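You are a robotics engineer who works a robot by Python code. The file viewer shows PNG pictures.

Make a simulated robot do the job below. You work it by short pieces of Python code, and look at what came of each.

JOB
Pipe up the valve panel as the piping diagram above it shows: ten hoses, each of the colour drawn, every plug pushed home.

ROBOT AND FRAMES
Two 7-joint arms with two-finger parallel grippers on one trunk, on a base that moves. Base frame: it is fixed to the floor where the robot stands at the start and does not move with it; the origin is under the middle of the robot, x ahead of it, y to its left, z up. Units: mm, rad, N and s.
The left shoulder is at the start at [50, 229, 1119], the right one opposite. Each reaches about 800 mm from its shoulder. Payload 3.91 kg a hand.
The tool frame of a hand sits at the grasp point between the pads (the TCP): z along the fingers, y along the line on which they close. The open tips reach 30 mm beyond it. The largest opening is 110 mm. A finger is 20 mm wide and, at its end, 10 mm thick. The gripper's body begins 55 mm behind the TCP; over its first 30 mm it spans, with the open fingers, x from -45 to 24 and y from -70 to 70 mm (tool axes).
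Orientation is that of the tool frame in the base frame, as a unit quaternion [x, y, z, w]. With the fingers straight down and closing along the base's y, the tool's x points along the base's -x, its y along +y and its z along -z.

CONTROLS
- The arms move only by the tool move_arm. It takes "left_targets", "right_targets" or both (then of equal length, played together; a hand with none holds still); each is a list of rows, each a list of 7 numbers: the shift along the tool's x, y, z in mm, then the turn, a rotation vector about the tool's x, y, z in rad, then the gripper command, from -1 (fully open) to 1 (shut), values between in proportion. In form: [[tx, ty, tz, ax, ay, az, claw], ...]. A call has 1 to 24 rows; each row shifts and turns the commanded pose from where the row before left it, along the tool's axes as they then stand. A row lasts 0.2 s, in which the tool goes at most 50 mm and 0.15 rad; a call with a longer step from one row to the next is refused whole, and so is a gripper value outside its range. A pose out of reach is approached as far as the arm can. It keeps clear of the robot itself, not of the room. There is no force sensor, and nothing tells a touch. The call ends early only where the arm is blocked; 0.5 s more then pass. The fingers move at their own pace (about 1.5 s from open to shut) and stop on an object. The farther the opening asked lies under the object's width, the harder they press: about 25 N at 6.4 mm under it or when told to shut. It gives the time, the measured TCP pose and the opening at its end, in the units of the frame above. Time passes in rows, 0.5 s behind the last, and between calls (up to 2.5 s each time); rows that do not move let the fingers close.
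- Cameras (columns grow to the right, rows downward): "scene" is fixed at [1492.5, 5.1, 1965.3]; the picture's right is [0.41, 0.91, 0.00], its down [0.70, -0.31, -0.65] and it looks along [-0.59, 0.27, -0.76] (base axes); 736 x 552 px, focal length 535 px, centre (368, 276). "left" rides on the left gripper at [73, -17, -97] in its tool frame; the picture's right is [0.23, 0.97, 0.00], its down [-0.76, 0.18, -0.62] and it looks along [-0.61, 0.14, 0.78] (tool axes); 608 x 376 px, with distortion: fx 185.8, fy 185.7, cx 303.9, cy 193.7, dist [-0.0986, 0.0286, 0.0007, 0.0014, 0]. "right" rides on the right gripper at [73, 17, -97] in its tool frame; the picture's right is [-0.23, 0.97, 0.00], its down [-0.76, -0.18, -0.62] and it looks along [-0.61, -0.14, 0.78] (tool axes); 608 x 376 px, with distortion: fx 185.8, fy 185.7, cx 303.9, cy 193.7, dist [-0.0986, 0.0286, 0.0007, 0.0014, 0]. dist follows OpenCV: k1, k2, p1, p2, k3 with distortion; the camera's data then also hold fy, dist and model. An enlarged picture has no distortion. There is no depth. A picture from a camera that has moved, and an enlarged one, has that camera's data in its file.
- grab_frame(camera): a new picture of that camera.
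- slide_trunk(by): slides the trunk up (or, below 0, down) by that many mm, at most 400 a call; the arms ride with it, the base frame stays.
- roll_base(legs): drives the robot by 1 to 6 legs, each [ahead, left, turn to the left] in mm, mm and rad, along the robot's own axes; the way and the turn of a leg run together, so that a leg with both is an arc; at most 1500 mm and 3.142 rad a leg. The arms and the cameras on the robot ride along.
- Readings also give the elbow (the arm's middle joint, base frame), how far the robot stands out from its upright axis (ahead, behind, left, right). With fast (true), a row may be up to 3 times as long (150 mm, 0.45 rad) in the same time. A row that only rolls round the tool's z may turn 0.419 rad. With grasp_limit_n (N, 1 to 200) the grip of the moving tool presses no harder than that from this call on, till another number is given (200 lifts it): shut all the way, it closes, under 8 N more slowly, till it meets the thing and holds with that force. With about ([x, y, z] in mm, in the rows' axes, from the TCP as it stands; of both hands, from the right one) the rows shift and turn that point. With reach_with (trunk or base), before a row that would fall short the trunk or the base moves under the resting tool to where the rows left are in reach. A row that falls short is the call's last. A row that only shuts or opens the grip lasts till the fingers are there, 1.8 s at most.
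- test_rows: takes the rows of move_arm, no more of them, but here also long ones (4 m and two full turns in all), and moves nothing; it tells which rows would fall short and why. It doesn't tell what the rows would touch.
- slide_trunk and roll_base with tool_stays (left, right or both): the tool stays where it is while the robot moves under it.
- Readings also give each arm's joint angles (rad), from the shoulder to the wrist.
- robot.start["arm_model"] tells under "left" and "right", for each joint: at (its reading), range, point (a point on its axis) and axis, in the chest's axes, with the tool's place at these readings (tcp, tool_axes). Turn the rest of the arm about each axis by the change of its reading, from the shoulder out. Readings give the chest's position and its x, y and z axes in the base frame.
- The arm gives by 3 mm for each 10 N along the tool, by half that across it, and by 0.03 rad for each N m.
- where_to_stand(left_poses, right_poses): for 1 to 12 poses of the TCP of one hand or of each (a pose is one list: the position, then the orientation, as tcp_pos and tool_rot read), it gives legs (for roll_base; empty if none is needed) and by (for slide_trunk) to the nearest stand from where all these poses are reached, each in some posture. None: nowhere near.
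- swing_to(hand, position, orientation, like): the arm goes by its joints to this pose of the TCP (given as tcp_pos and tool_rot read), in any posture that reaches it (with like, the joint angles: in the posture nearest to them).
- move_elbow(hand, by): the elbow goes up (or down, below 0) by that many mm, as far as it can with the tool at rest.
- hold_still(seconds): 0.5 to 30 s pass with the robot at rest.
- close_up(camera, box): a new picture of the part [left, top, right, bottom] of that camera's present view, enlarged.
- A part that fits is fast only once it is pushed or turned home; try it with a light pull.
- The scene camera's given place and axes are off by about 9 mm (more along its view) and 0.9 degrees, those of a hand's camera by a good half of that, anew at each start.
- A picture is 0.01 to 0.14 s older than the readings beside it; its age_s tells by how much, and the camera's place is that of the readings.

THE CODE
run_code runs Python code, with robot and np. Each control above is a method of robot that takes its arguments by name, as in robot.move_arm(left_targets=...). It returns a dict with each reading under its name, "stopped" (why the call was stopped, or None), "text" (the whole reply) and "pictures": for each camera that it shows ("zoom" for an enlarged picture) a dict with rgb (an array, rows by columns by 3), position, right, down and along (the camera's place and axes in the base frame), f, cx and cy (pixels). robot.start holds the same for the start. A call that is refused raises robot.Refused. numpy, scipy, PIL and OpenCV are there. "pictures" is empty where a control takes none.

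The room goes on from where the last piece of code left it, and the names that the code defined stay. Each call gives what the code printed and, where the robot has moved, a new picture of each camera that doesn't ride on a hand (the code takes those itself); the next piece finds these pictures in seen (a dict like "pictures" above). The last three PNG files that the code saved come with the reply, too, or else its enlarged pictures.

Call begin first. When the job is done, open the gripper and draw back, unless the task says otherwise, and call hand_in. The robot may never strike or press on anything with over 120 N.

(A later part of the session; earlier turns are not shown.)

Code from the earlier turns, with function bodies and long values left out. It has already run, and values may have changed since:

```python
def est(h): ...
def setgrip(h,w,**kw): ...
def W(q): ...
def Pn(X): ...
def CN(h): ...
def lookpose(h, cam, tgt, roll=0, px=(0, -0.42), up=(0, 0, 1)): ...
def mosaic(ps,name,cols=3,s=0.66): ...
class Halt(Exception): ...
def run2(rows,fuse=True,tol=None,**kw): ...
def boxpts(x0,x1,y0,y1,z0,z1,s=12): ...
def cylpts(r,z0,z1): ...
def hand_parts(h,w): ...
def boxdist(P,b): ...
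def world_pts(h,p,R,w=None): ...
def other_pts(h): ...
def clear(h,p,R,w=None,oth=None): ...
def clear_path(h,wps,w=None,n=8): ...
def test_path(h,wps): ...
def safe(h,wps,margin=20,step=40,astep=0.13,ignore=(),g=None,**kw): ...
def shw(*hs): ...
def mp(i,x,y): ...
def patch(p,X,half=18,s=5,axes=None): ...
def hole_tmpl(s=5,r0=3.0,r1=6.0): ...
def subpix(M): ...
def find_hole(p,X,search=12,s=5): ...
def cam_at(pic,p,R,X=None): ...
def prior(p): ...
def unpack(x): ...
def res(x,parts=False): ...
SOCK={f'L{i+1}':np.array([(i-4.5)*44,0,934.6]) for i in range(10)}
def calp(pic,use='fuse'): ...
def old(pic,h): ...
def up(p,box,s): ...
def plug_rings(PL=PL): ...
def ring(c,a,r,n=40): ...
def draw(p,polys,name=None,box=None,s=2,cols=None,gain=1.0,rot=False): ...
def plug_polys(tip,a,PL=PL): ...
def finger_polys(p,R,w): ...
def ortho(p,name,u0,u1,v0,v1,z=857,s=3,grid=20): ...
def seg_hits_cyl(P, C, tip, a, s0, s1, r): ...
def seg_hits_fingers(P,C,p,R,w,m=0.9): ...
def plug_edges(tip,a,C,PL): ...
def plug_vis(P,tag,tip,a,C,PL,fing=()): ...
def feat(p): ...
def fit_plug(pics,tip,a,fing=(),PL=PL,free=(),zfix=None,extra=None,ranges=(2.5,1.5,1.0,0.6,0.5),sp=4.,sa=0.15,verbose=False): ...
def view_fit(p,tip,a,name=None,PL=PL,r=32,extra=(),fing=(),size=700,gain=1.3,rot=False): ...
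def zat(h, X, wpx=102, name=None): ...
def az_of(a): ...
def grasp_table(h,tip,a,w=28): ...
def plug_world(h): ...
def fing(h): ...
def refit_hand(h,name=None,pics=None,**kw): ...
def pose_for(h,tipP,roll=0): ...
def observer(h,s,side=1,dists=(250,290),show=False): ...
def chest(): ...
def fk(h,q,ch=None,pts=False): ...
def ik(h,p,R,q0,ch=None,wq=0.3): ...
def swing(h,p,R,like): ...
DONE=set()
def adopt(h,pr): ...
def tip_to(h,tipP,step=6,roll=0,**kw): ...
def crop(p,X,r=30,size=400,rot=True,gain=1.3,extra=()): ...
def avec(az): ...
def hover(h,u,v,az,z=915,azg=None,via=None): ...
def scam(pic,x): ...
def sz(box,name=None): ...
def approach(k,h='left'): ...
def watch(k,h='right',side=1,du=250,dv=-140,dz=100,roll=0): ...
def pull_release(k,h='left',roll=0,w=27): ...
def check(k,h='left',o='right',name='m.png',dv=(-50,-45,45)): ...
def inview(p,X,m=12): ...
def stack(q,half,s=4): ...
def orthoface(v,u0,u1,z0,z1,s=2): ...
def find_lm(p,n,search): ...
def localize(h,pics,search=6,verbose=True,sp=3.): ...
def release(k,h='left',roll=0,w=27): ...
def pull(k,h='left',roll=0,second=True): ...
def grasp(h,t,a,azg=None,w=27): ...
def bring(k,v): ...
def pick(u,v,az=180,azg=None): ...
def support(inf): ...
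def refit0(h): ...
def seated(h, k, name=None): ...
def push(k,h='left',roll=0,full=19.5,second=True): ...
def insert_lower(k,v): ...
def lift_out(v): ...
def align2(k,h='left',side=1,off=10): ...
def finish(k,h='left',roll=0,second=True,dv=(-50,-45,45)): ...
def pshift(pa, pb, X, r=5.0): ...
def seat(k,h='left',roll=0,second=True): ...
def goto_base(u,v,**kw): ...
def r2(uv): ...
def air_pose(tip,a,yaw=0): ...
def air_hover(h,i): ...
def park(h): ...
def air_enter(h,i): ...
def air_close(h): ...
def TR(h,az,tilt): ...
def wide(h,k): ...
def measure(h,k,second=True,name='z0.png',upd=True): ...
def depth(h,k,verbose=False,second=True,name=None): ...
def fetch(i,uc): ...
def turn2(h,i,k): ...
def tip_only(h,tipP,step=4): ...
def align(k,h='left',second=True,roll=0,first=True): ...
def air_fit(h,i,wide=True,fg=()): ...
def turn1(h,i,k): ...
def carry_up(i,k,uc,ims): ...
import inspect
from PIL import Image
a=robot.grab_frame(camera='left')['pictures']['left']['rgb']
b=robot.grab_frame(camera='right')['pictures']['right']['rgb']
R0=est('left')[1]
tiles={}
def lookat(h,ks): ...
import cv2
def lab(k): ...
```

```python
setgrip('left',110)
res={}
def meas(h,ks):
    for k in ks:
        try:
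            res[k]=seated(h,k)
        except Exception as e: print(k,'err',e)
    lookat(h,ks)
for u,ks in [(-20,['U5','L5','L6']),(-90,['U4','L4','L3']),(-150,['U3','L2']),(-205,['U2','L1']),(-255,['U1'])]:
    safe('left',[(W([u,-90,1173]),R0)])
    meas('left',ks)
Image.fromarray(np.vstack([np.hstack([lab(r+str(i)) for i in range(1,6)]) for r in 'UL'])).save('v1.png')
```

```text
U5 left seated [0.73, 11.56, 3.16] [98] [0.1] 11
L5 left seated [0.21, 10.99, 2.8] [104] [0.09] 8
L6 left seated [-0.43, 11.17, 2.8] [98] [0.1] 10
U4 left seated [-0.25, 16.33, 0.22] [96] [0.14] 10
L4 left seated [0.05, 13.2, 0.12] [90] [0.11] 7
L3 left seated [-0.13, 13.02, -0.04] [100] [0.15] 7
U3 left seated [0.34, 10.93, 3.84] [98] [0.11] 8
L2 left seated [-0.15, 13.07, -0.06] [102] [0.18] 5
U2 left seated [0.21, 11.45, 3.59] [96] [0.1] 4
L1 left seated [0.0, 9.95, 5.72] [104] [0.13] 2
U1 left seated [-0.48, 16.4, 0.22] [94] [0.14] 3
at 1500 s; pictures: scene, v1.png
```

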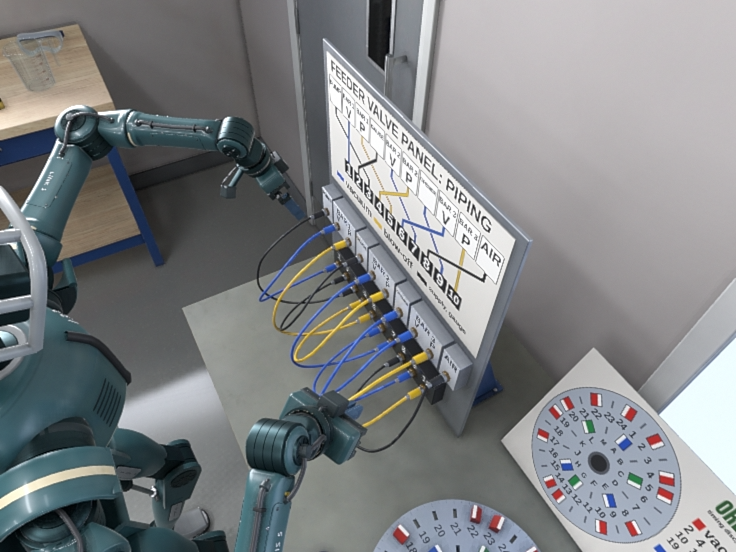

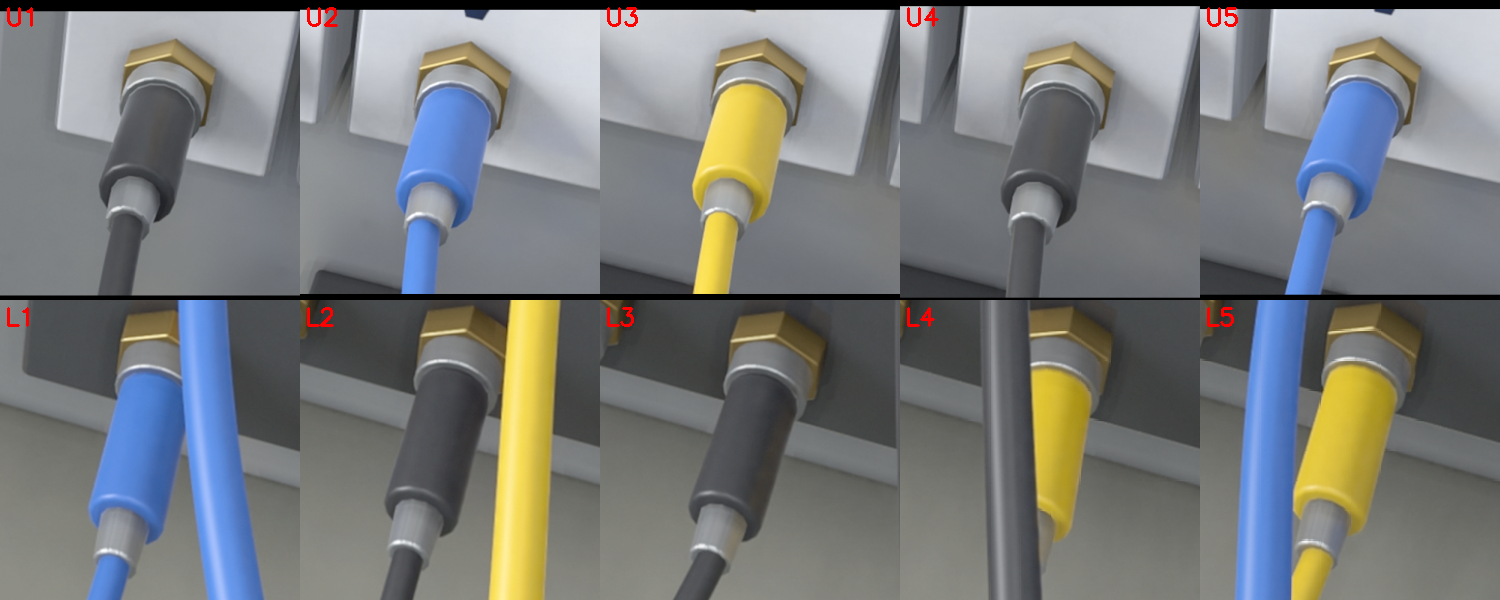

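```python
setgrip('right',110)
safe('right',[(W([255,-90,1173]),R0)])
for u,ks in [(255,['U10']),(205,['U9','L10']),(150,['U8','L9']),(90,['U7','L8','L7']),(35,['U6','L6'])]:
    safe('right',[(W([u,-90,1173]),R0)])
    meas('right',ks)
Image.fromarray(np.vstack([np.hstack([lab(r+str(i)) for i in range(6,11)]) for r in 'UL'])).save('v2.png')
shw()
```

```text
U10 right seated [0.07, 16.29, -0.01] [96] [0.15] 3
U9 right seated [0.18, 12.04, 0.86] [90] [0.09] 4
L10 right seated [-0.33, 13.03, 0.03] [62] [0.1] 2
U8 right seated [-0.1, 11.88, 2.93] [93] [0.13] 6
L9 right seated [0.07, 11.94, 0.18] [87] [0.19] 3
U7 right seated [-0.12, 12.24, 2.74] [92] [0.1] 10
L8 right seated [-0.14, 13.44, -0.06] [84] [0.2] 6
L7 right seated [-0.07, 11.33, 2.87] [101] [0.11] 7
U6 right seated [0.09, 11.32, 1.52] [91] [0.1] 11
L6 right seated [-0.19, 10.99, 3.19] [100] [0.1] 8
left P [-255.   -90.3 1172.7] z [-0.01, 0.42, -0.91] x [0.01, -0.91, -0.42] w 110.0 elb [-425.2 -416.5 1329.7] q [2.1, 0.82, -1.95, 1.56, 1.64, -1.26, 0.72]
right P [  34.9  -89.9 1172.7] z [-0.0, 0.42, -0.91] x [0.01, -0.91, -0.42] w 109.7 elb [ 280.8 -304.4 1239.2] q [1.6, 0.18, -1.2, 1.32, 1.1, -1.74, 1.03]
at 1507 s; pictures: scene, v2.png
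```

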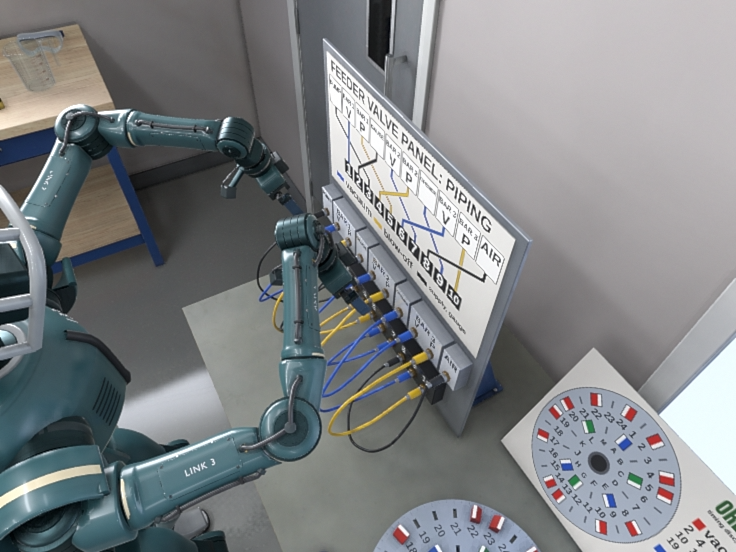

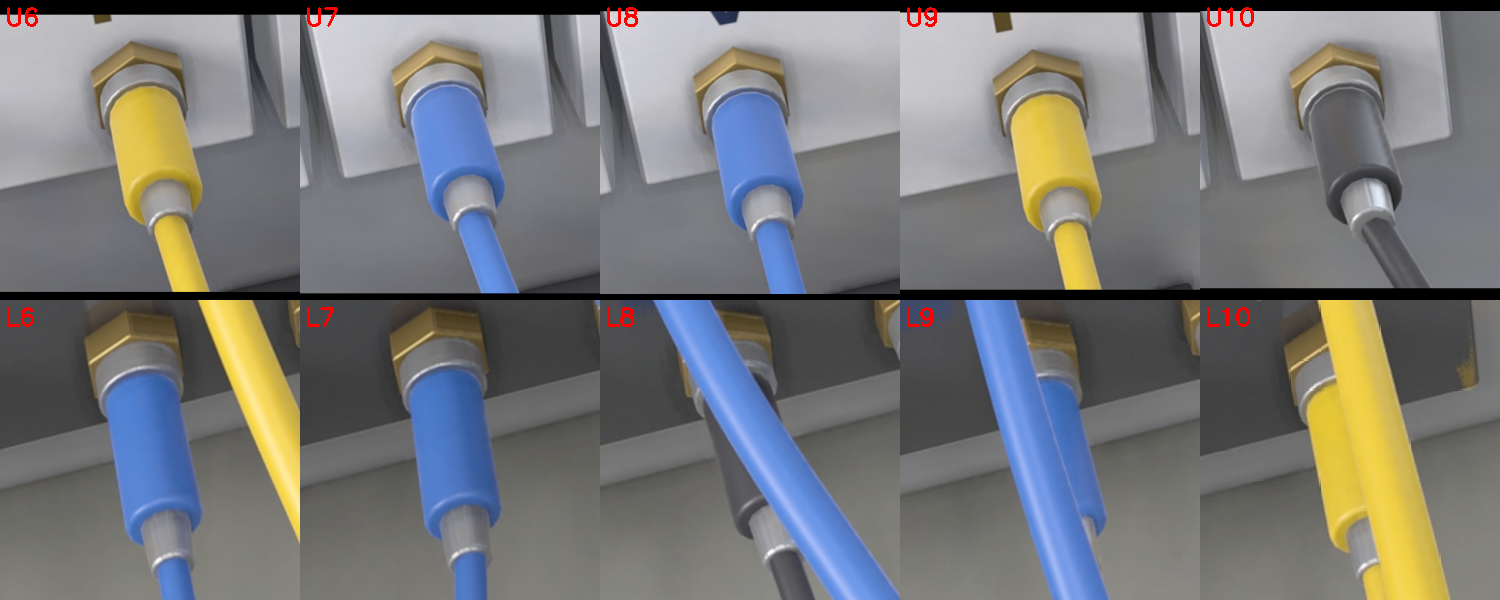

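```python
park('right');park('left')
shw()
print(Pn(np.array([1492.5,5.1,1965.3])))
sc=robot.grab_frame(camera='scene')['pictures']['scene']
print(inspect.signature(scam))
p=sz([310,196,400,306]); 
print(type(p), p.keys() if isinstance(p,dict) else None, p['rgb'].shape)
Image.fromarray(p['rgb']).save('s1.png')
p2=sz([360,290,460,410]); Image.fromarray(p2['rgb']).save('s2.png')
```

```text
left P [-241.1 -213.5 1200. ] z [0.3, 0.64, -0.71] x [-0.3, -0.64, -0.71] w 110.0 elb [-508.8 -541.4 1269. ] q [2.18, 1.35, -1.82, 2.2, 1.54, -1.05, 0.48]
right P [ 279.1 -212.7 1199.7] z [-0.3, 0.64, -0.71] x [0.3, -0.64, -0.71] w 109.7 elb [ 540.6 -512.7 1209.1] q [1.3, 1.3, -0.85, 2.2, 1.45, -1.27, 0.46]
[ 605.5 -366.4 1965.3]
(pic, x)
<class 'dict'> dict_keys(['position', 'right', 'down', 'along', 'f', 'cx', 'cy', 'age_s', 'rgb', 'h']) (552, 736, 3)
at 1511 s; pictures: scene, s1.png, s2.png
```

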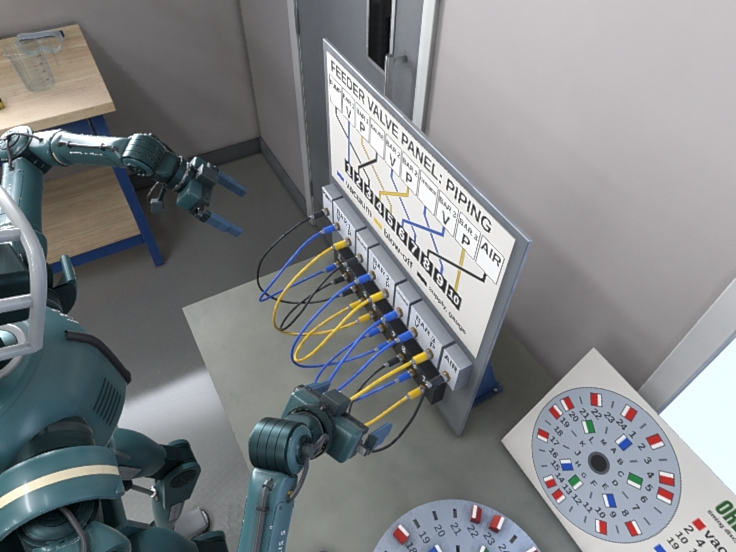

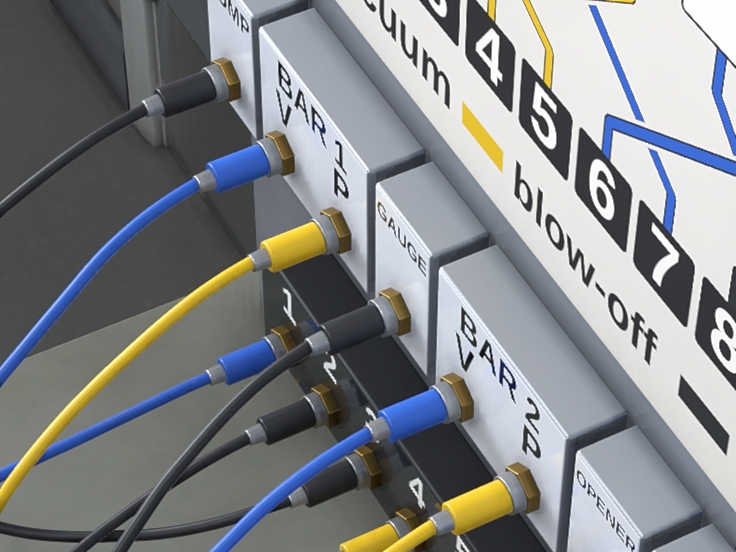

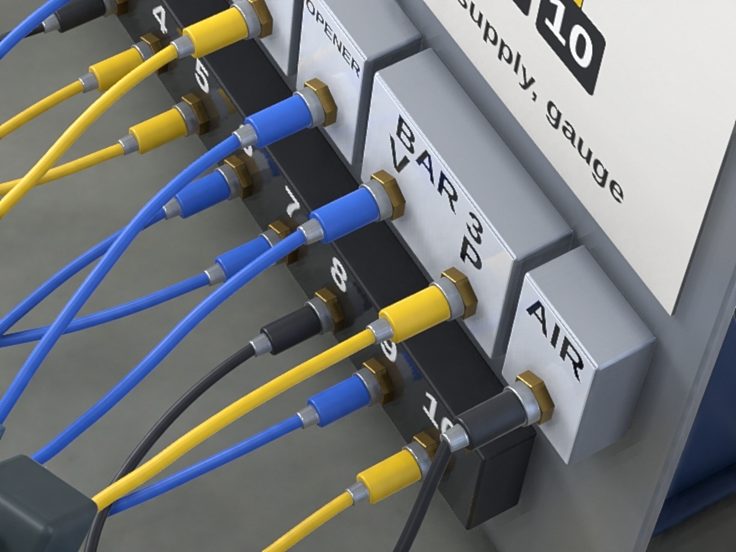

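```python
goto_base(20,-890)
robot.hold_still(seconds=3)
Image.fromarray(sz([245,200,465,460])['rgb']).resize((1104,828),Image.LANCZOS).save('s1.png')
pose=lookpose('left',[-60,-420,1290],[0,0,1230])
try:
    safe('left',[pose])
except Exception as e: print('x',e)
shw()
f=robot.grab_frame(camera='left')['pictures']['left']
Image.fromarray(f['rgb'][::-1,::-1]).resize((1216,752)).save('f.png')
```

```text
base [951.5, -556.8, 1.644] None [504.0, 295.0, 591.0, 593.0]
x 'tuple' object is not callable
left P [ -43.1 -302.1 1319.5] z [0.13, 0.91, -0.4] x [-0.28, -0.36, -0.89] w 110.0 elb [-336.7 -605.2 1376.1] q [2.18, 0.5, -1.77, 1.73, 1.02, -1.1, 1.08]
right P [ 286.7 -440.3 1198. ] z [-0.3, 0.64, -0.71] x [0.3, -0.64, -0.71] w 109.7 elb [ 547.  -745.4 1208.7] q [1.3, 1.3, -0.85, 2.2, 1.45, -1.27, 0.46]
at 1518 s; pictures: scene, s1.png, f.png
```

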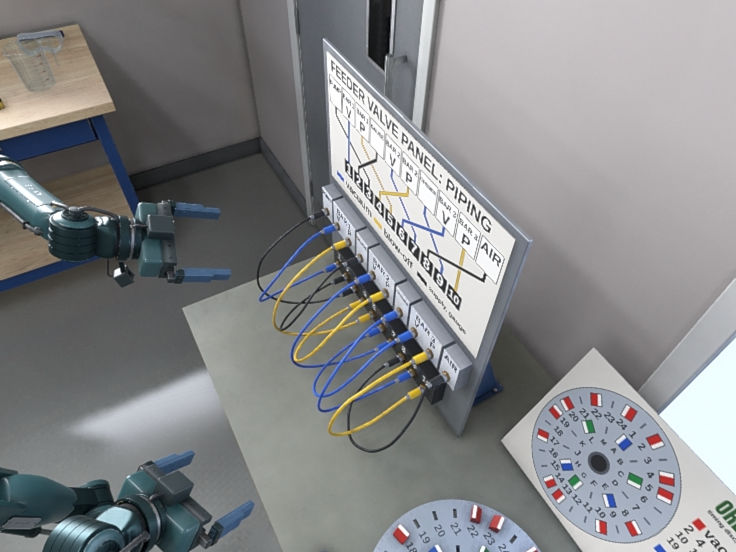

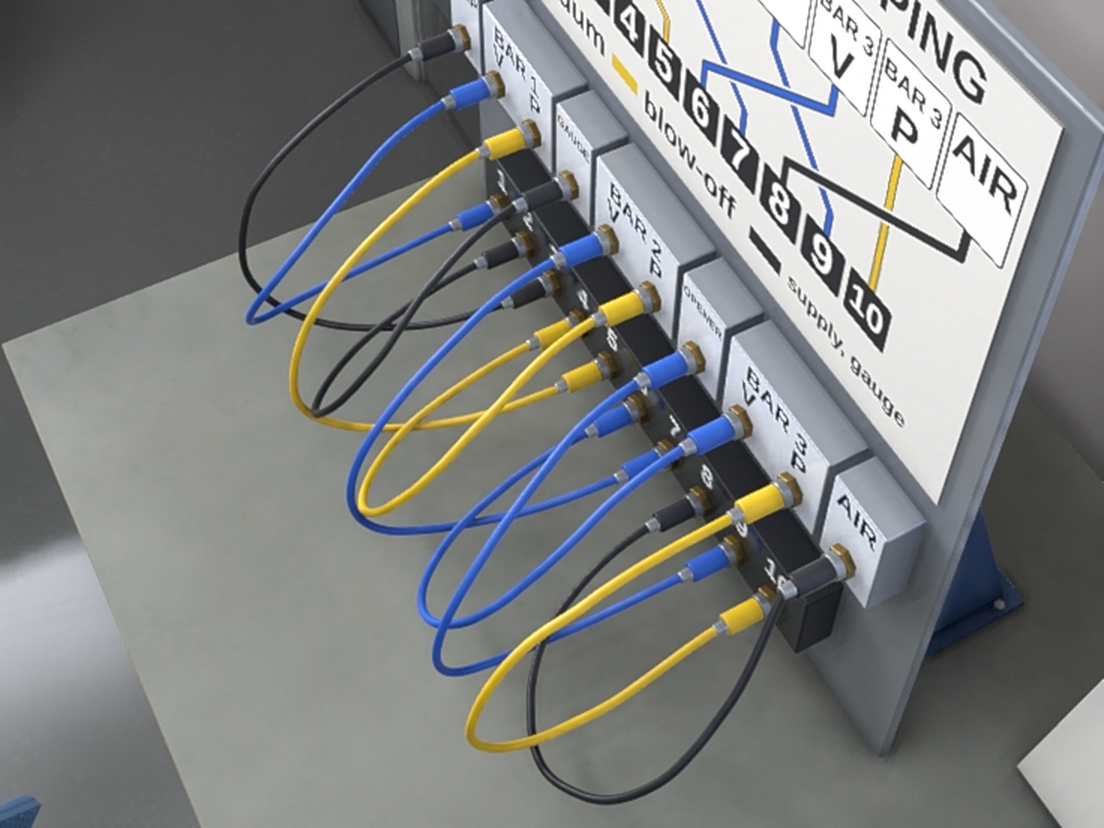

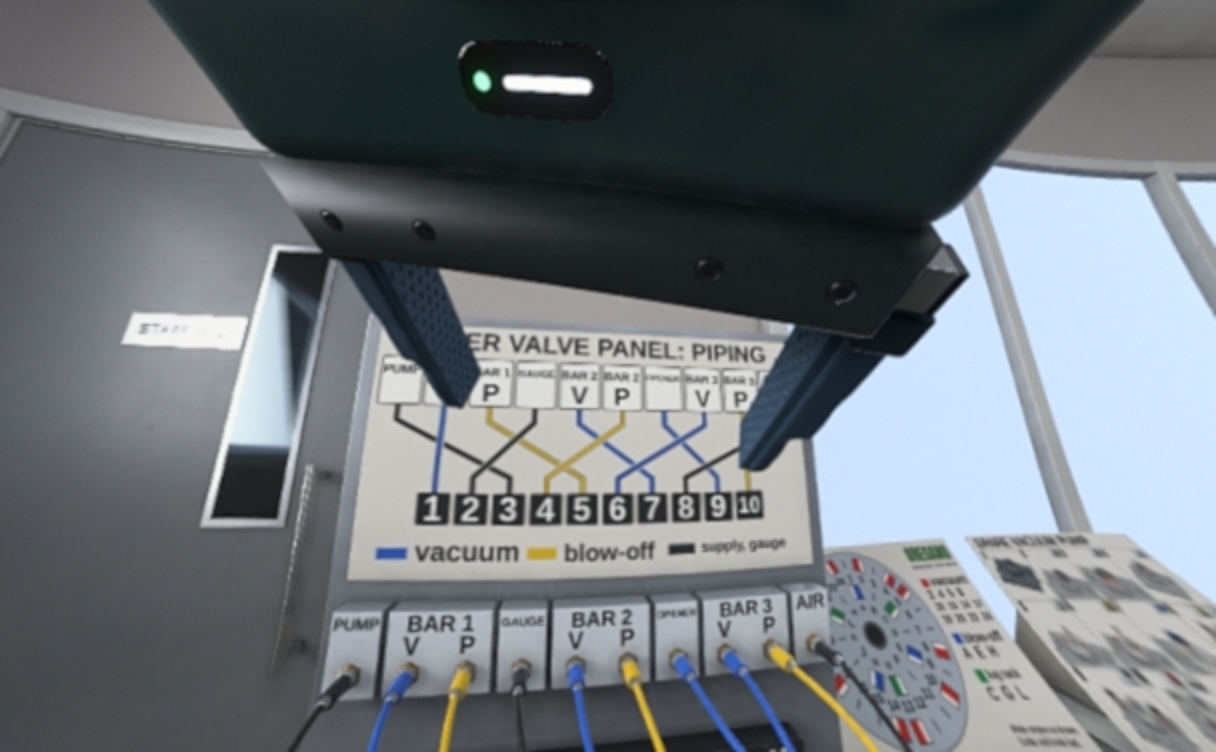

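```python
r=robot.move_arm(left_targets=[[0,0,-30,0,0,0,-1]]*3)
print(r['stopped'])
r=robot.hold_still(seconds=5)
print(r['text'][:900])
z=robot.close_up(camera='scene',box=[245,200,465,460])['pictures']['zoom']['rgb']
Image.fromarray(z).save('s1.png')
```

```text
None
time_s: 1523.9
left_tcp_pos: [835.4, -61.8, 1356.9]
left_tool_rot: [-0.498, 0.674, 0.415, 0.355]
left_width: 110.0
left_joint angles: [2.314, 0.607, -1.689, 1.957, 1.143, -1.257, 1.124]
left_elbow: [543.6, -339.2, 1398.6]
right_tcp_pos: [1179.8, -91.6, 1197.9]
right_tool_rot: [0.796, -0.469, -0.331, -0.192]
right_width: 109.7
right_joint angles: [1.299, 1.304, -0.848, 2.196, 1.447, -1.271, 0.457]
right_elbow: [1461.5, -375.4, 1210.8]
trunk travel left (down, up): [-442.0, 61.0]
robot x, y, heading: [951.5, -557.3, 1.644]
stands out: [550.0, 295.0, 450.0, 593.0]
chest position: [948.2, -559.7, 1221.6]
chest axes: [[-0.0698, 0.9976, 0.0], [-0.9976, -0.0698, 0.0], [0.0, 0.0, 1.0]]
at 1524 s; pictures: scene, s1.png
```

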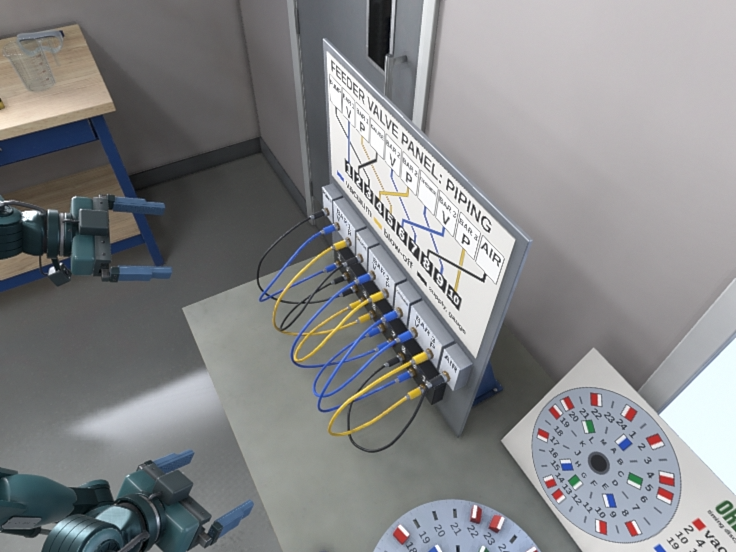

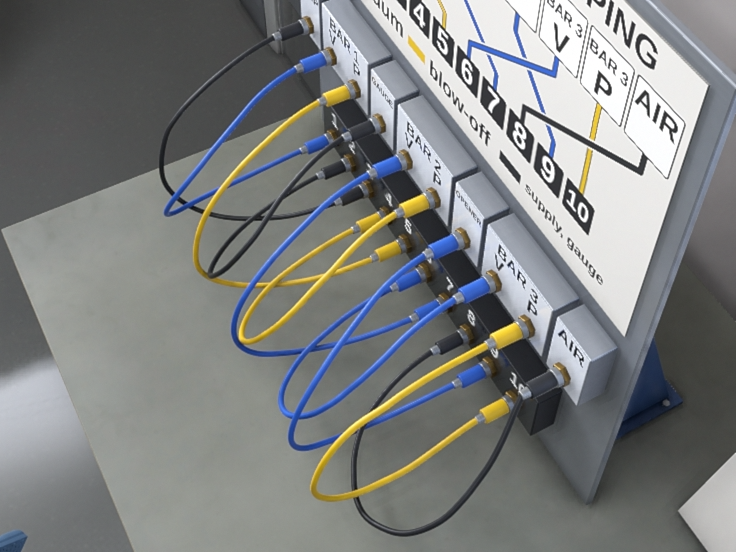

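Request:
hand_in()

```text
Handed in.
```

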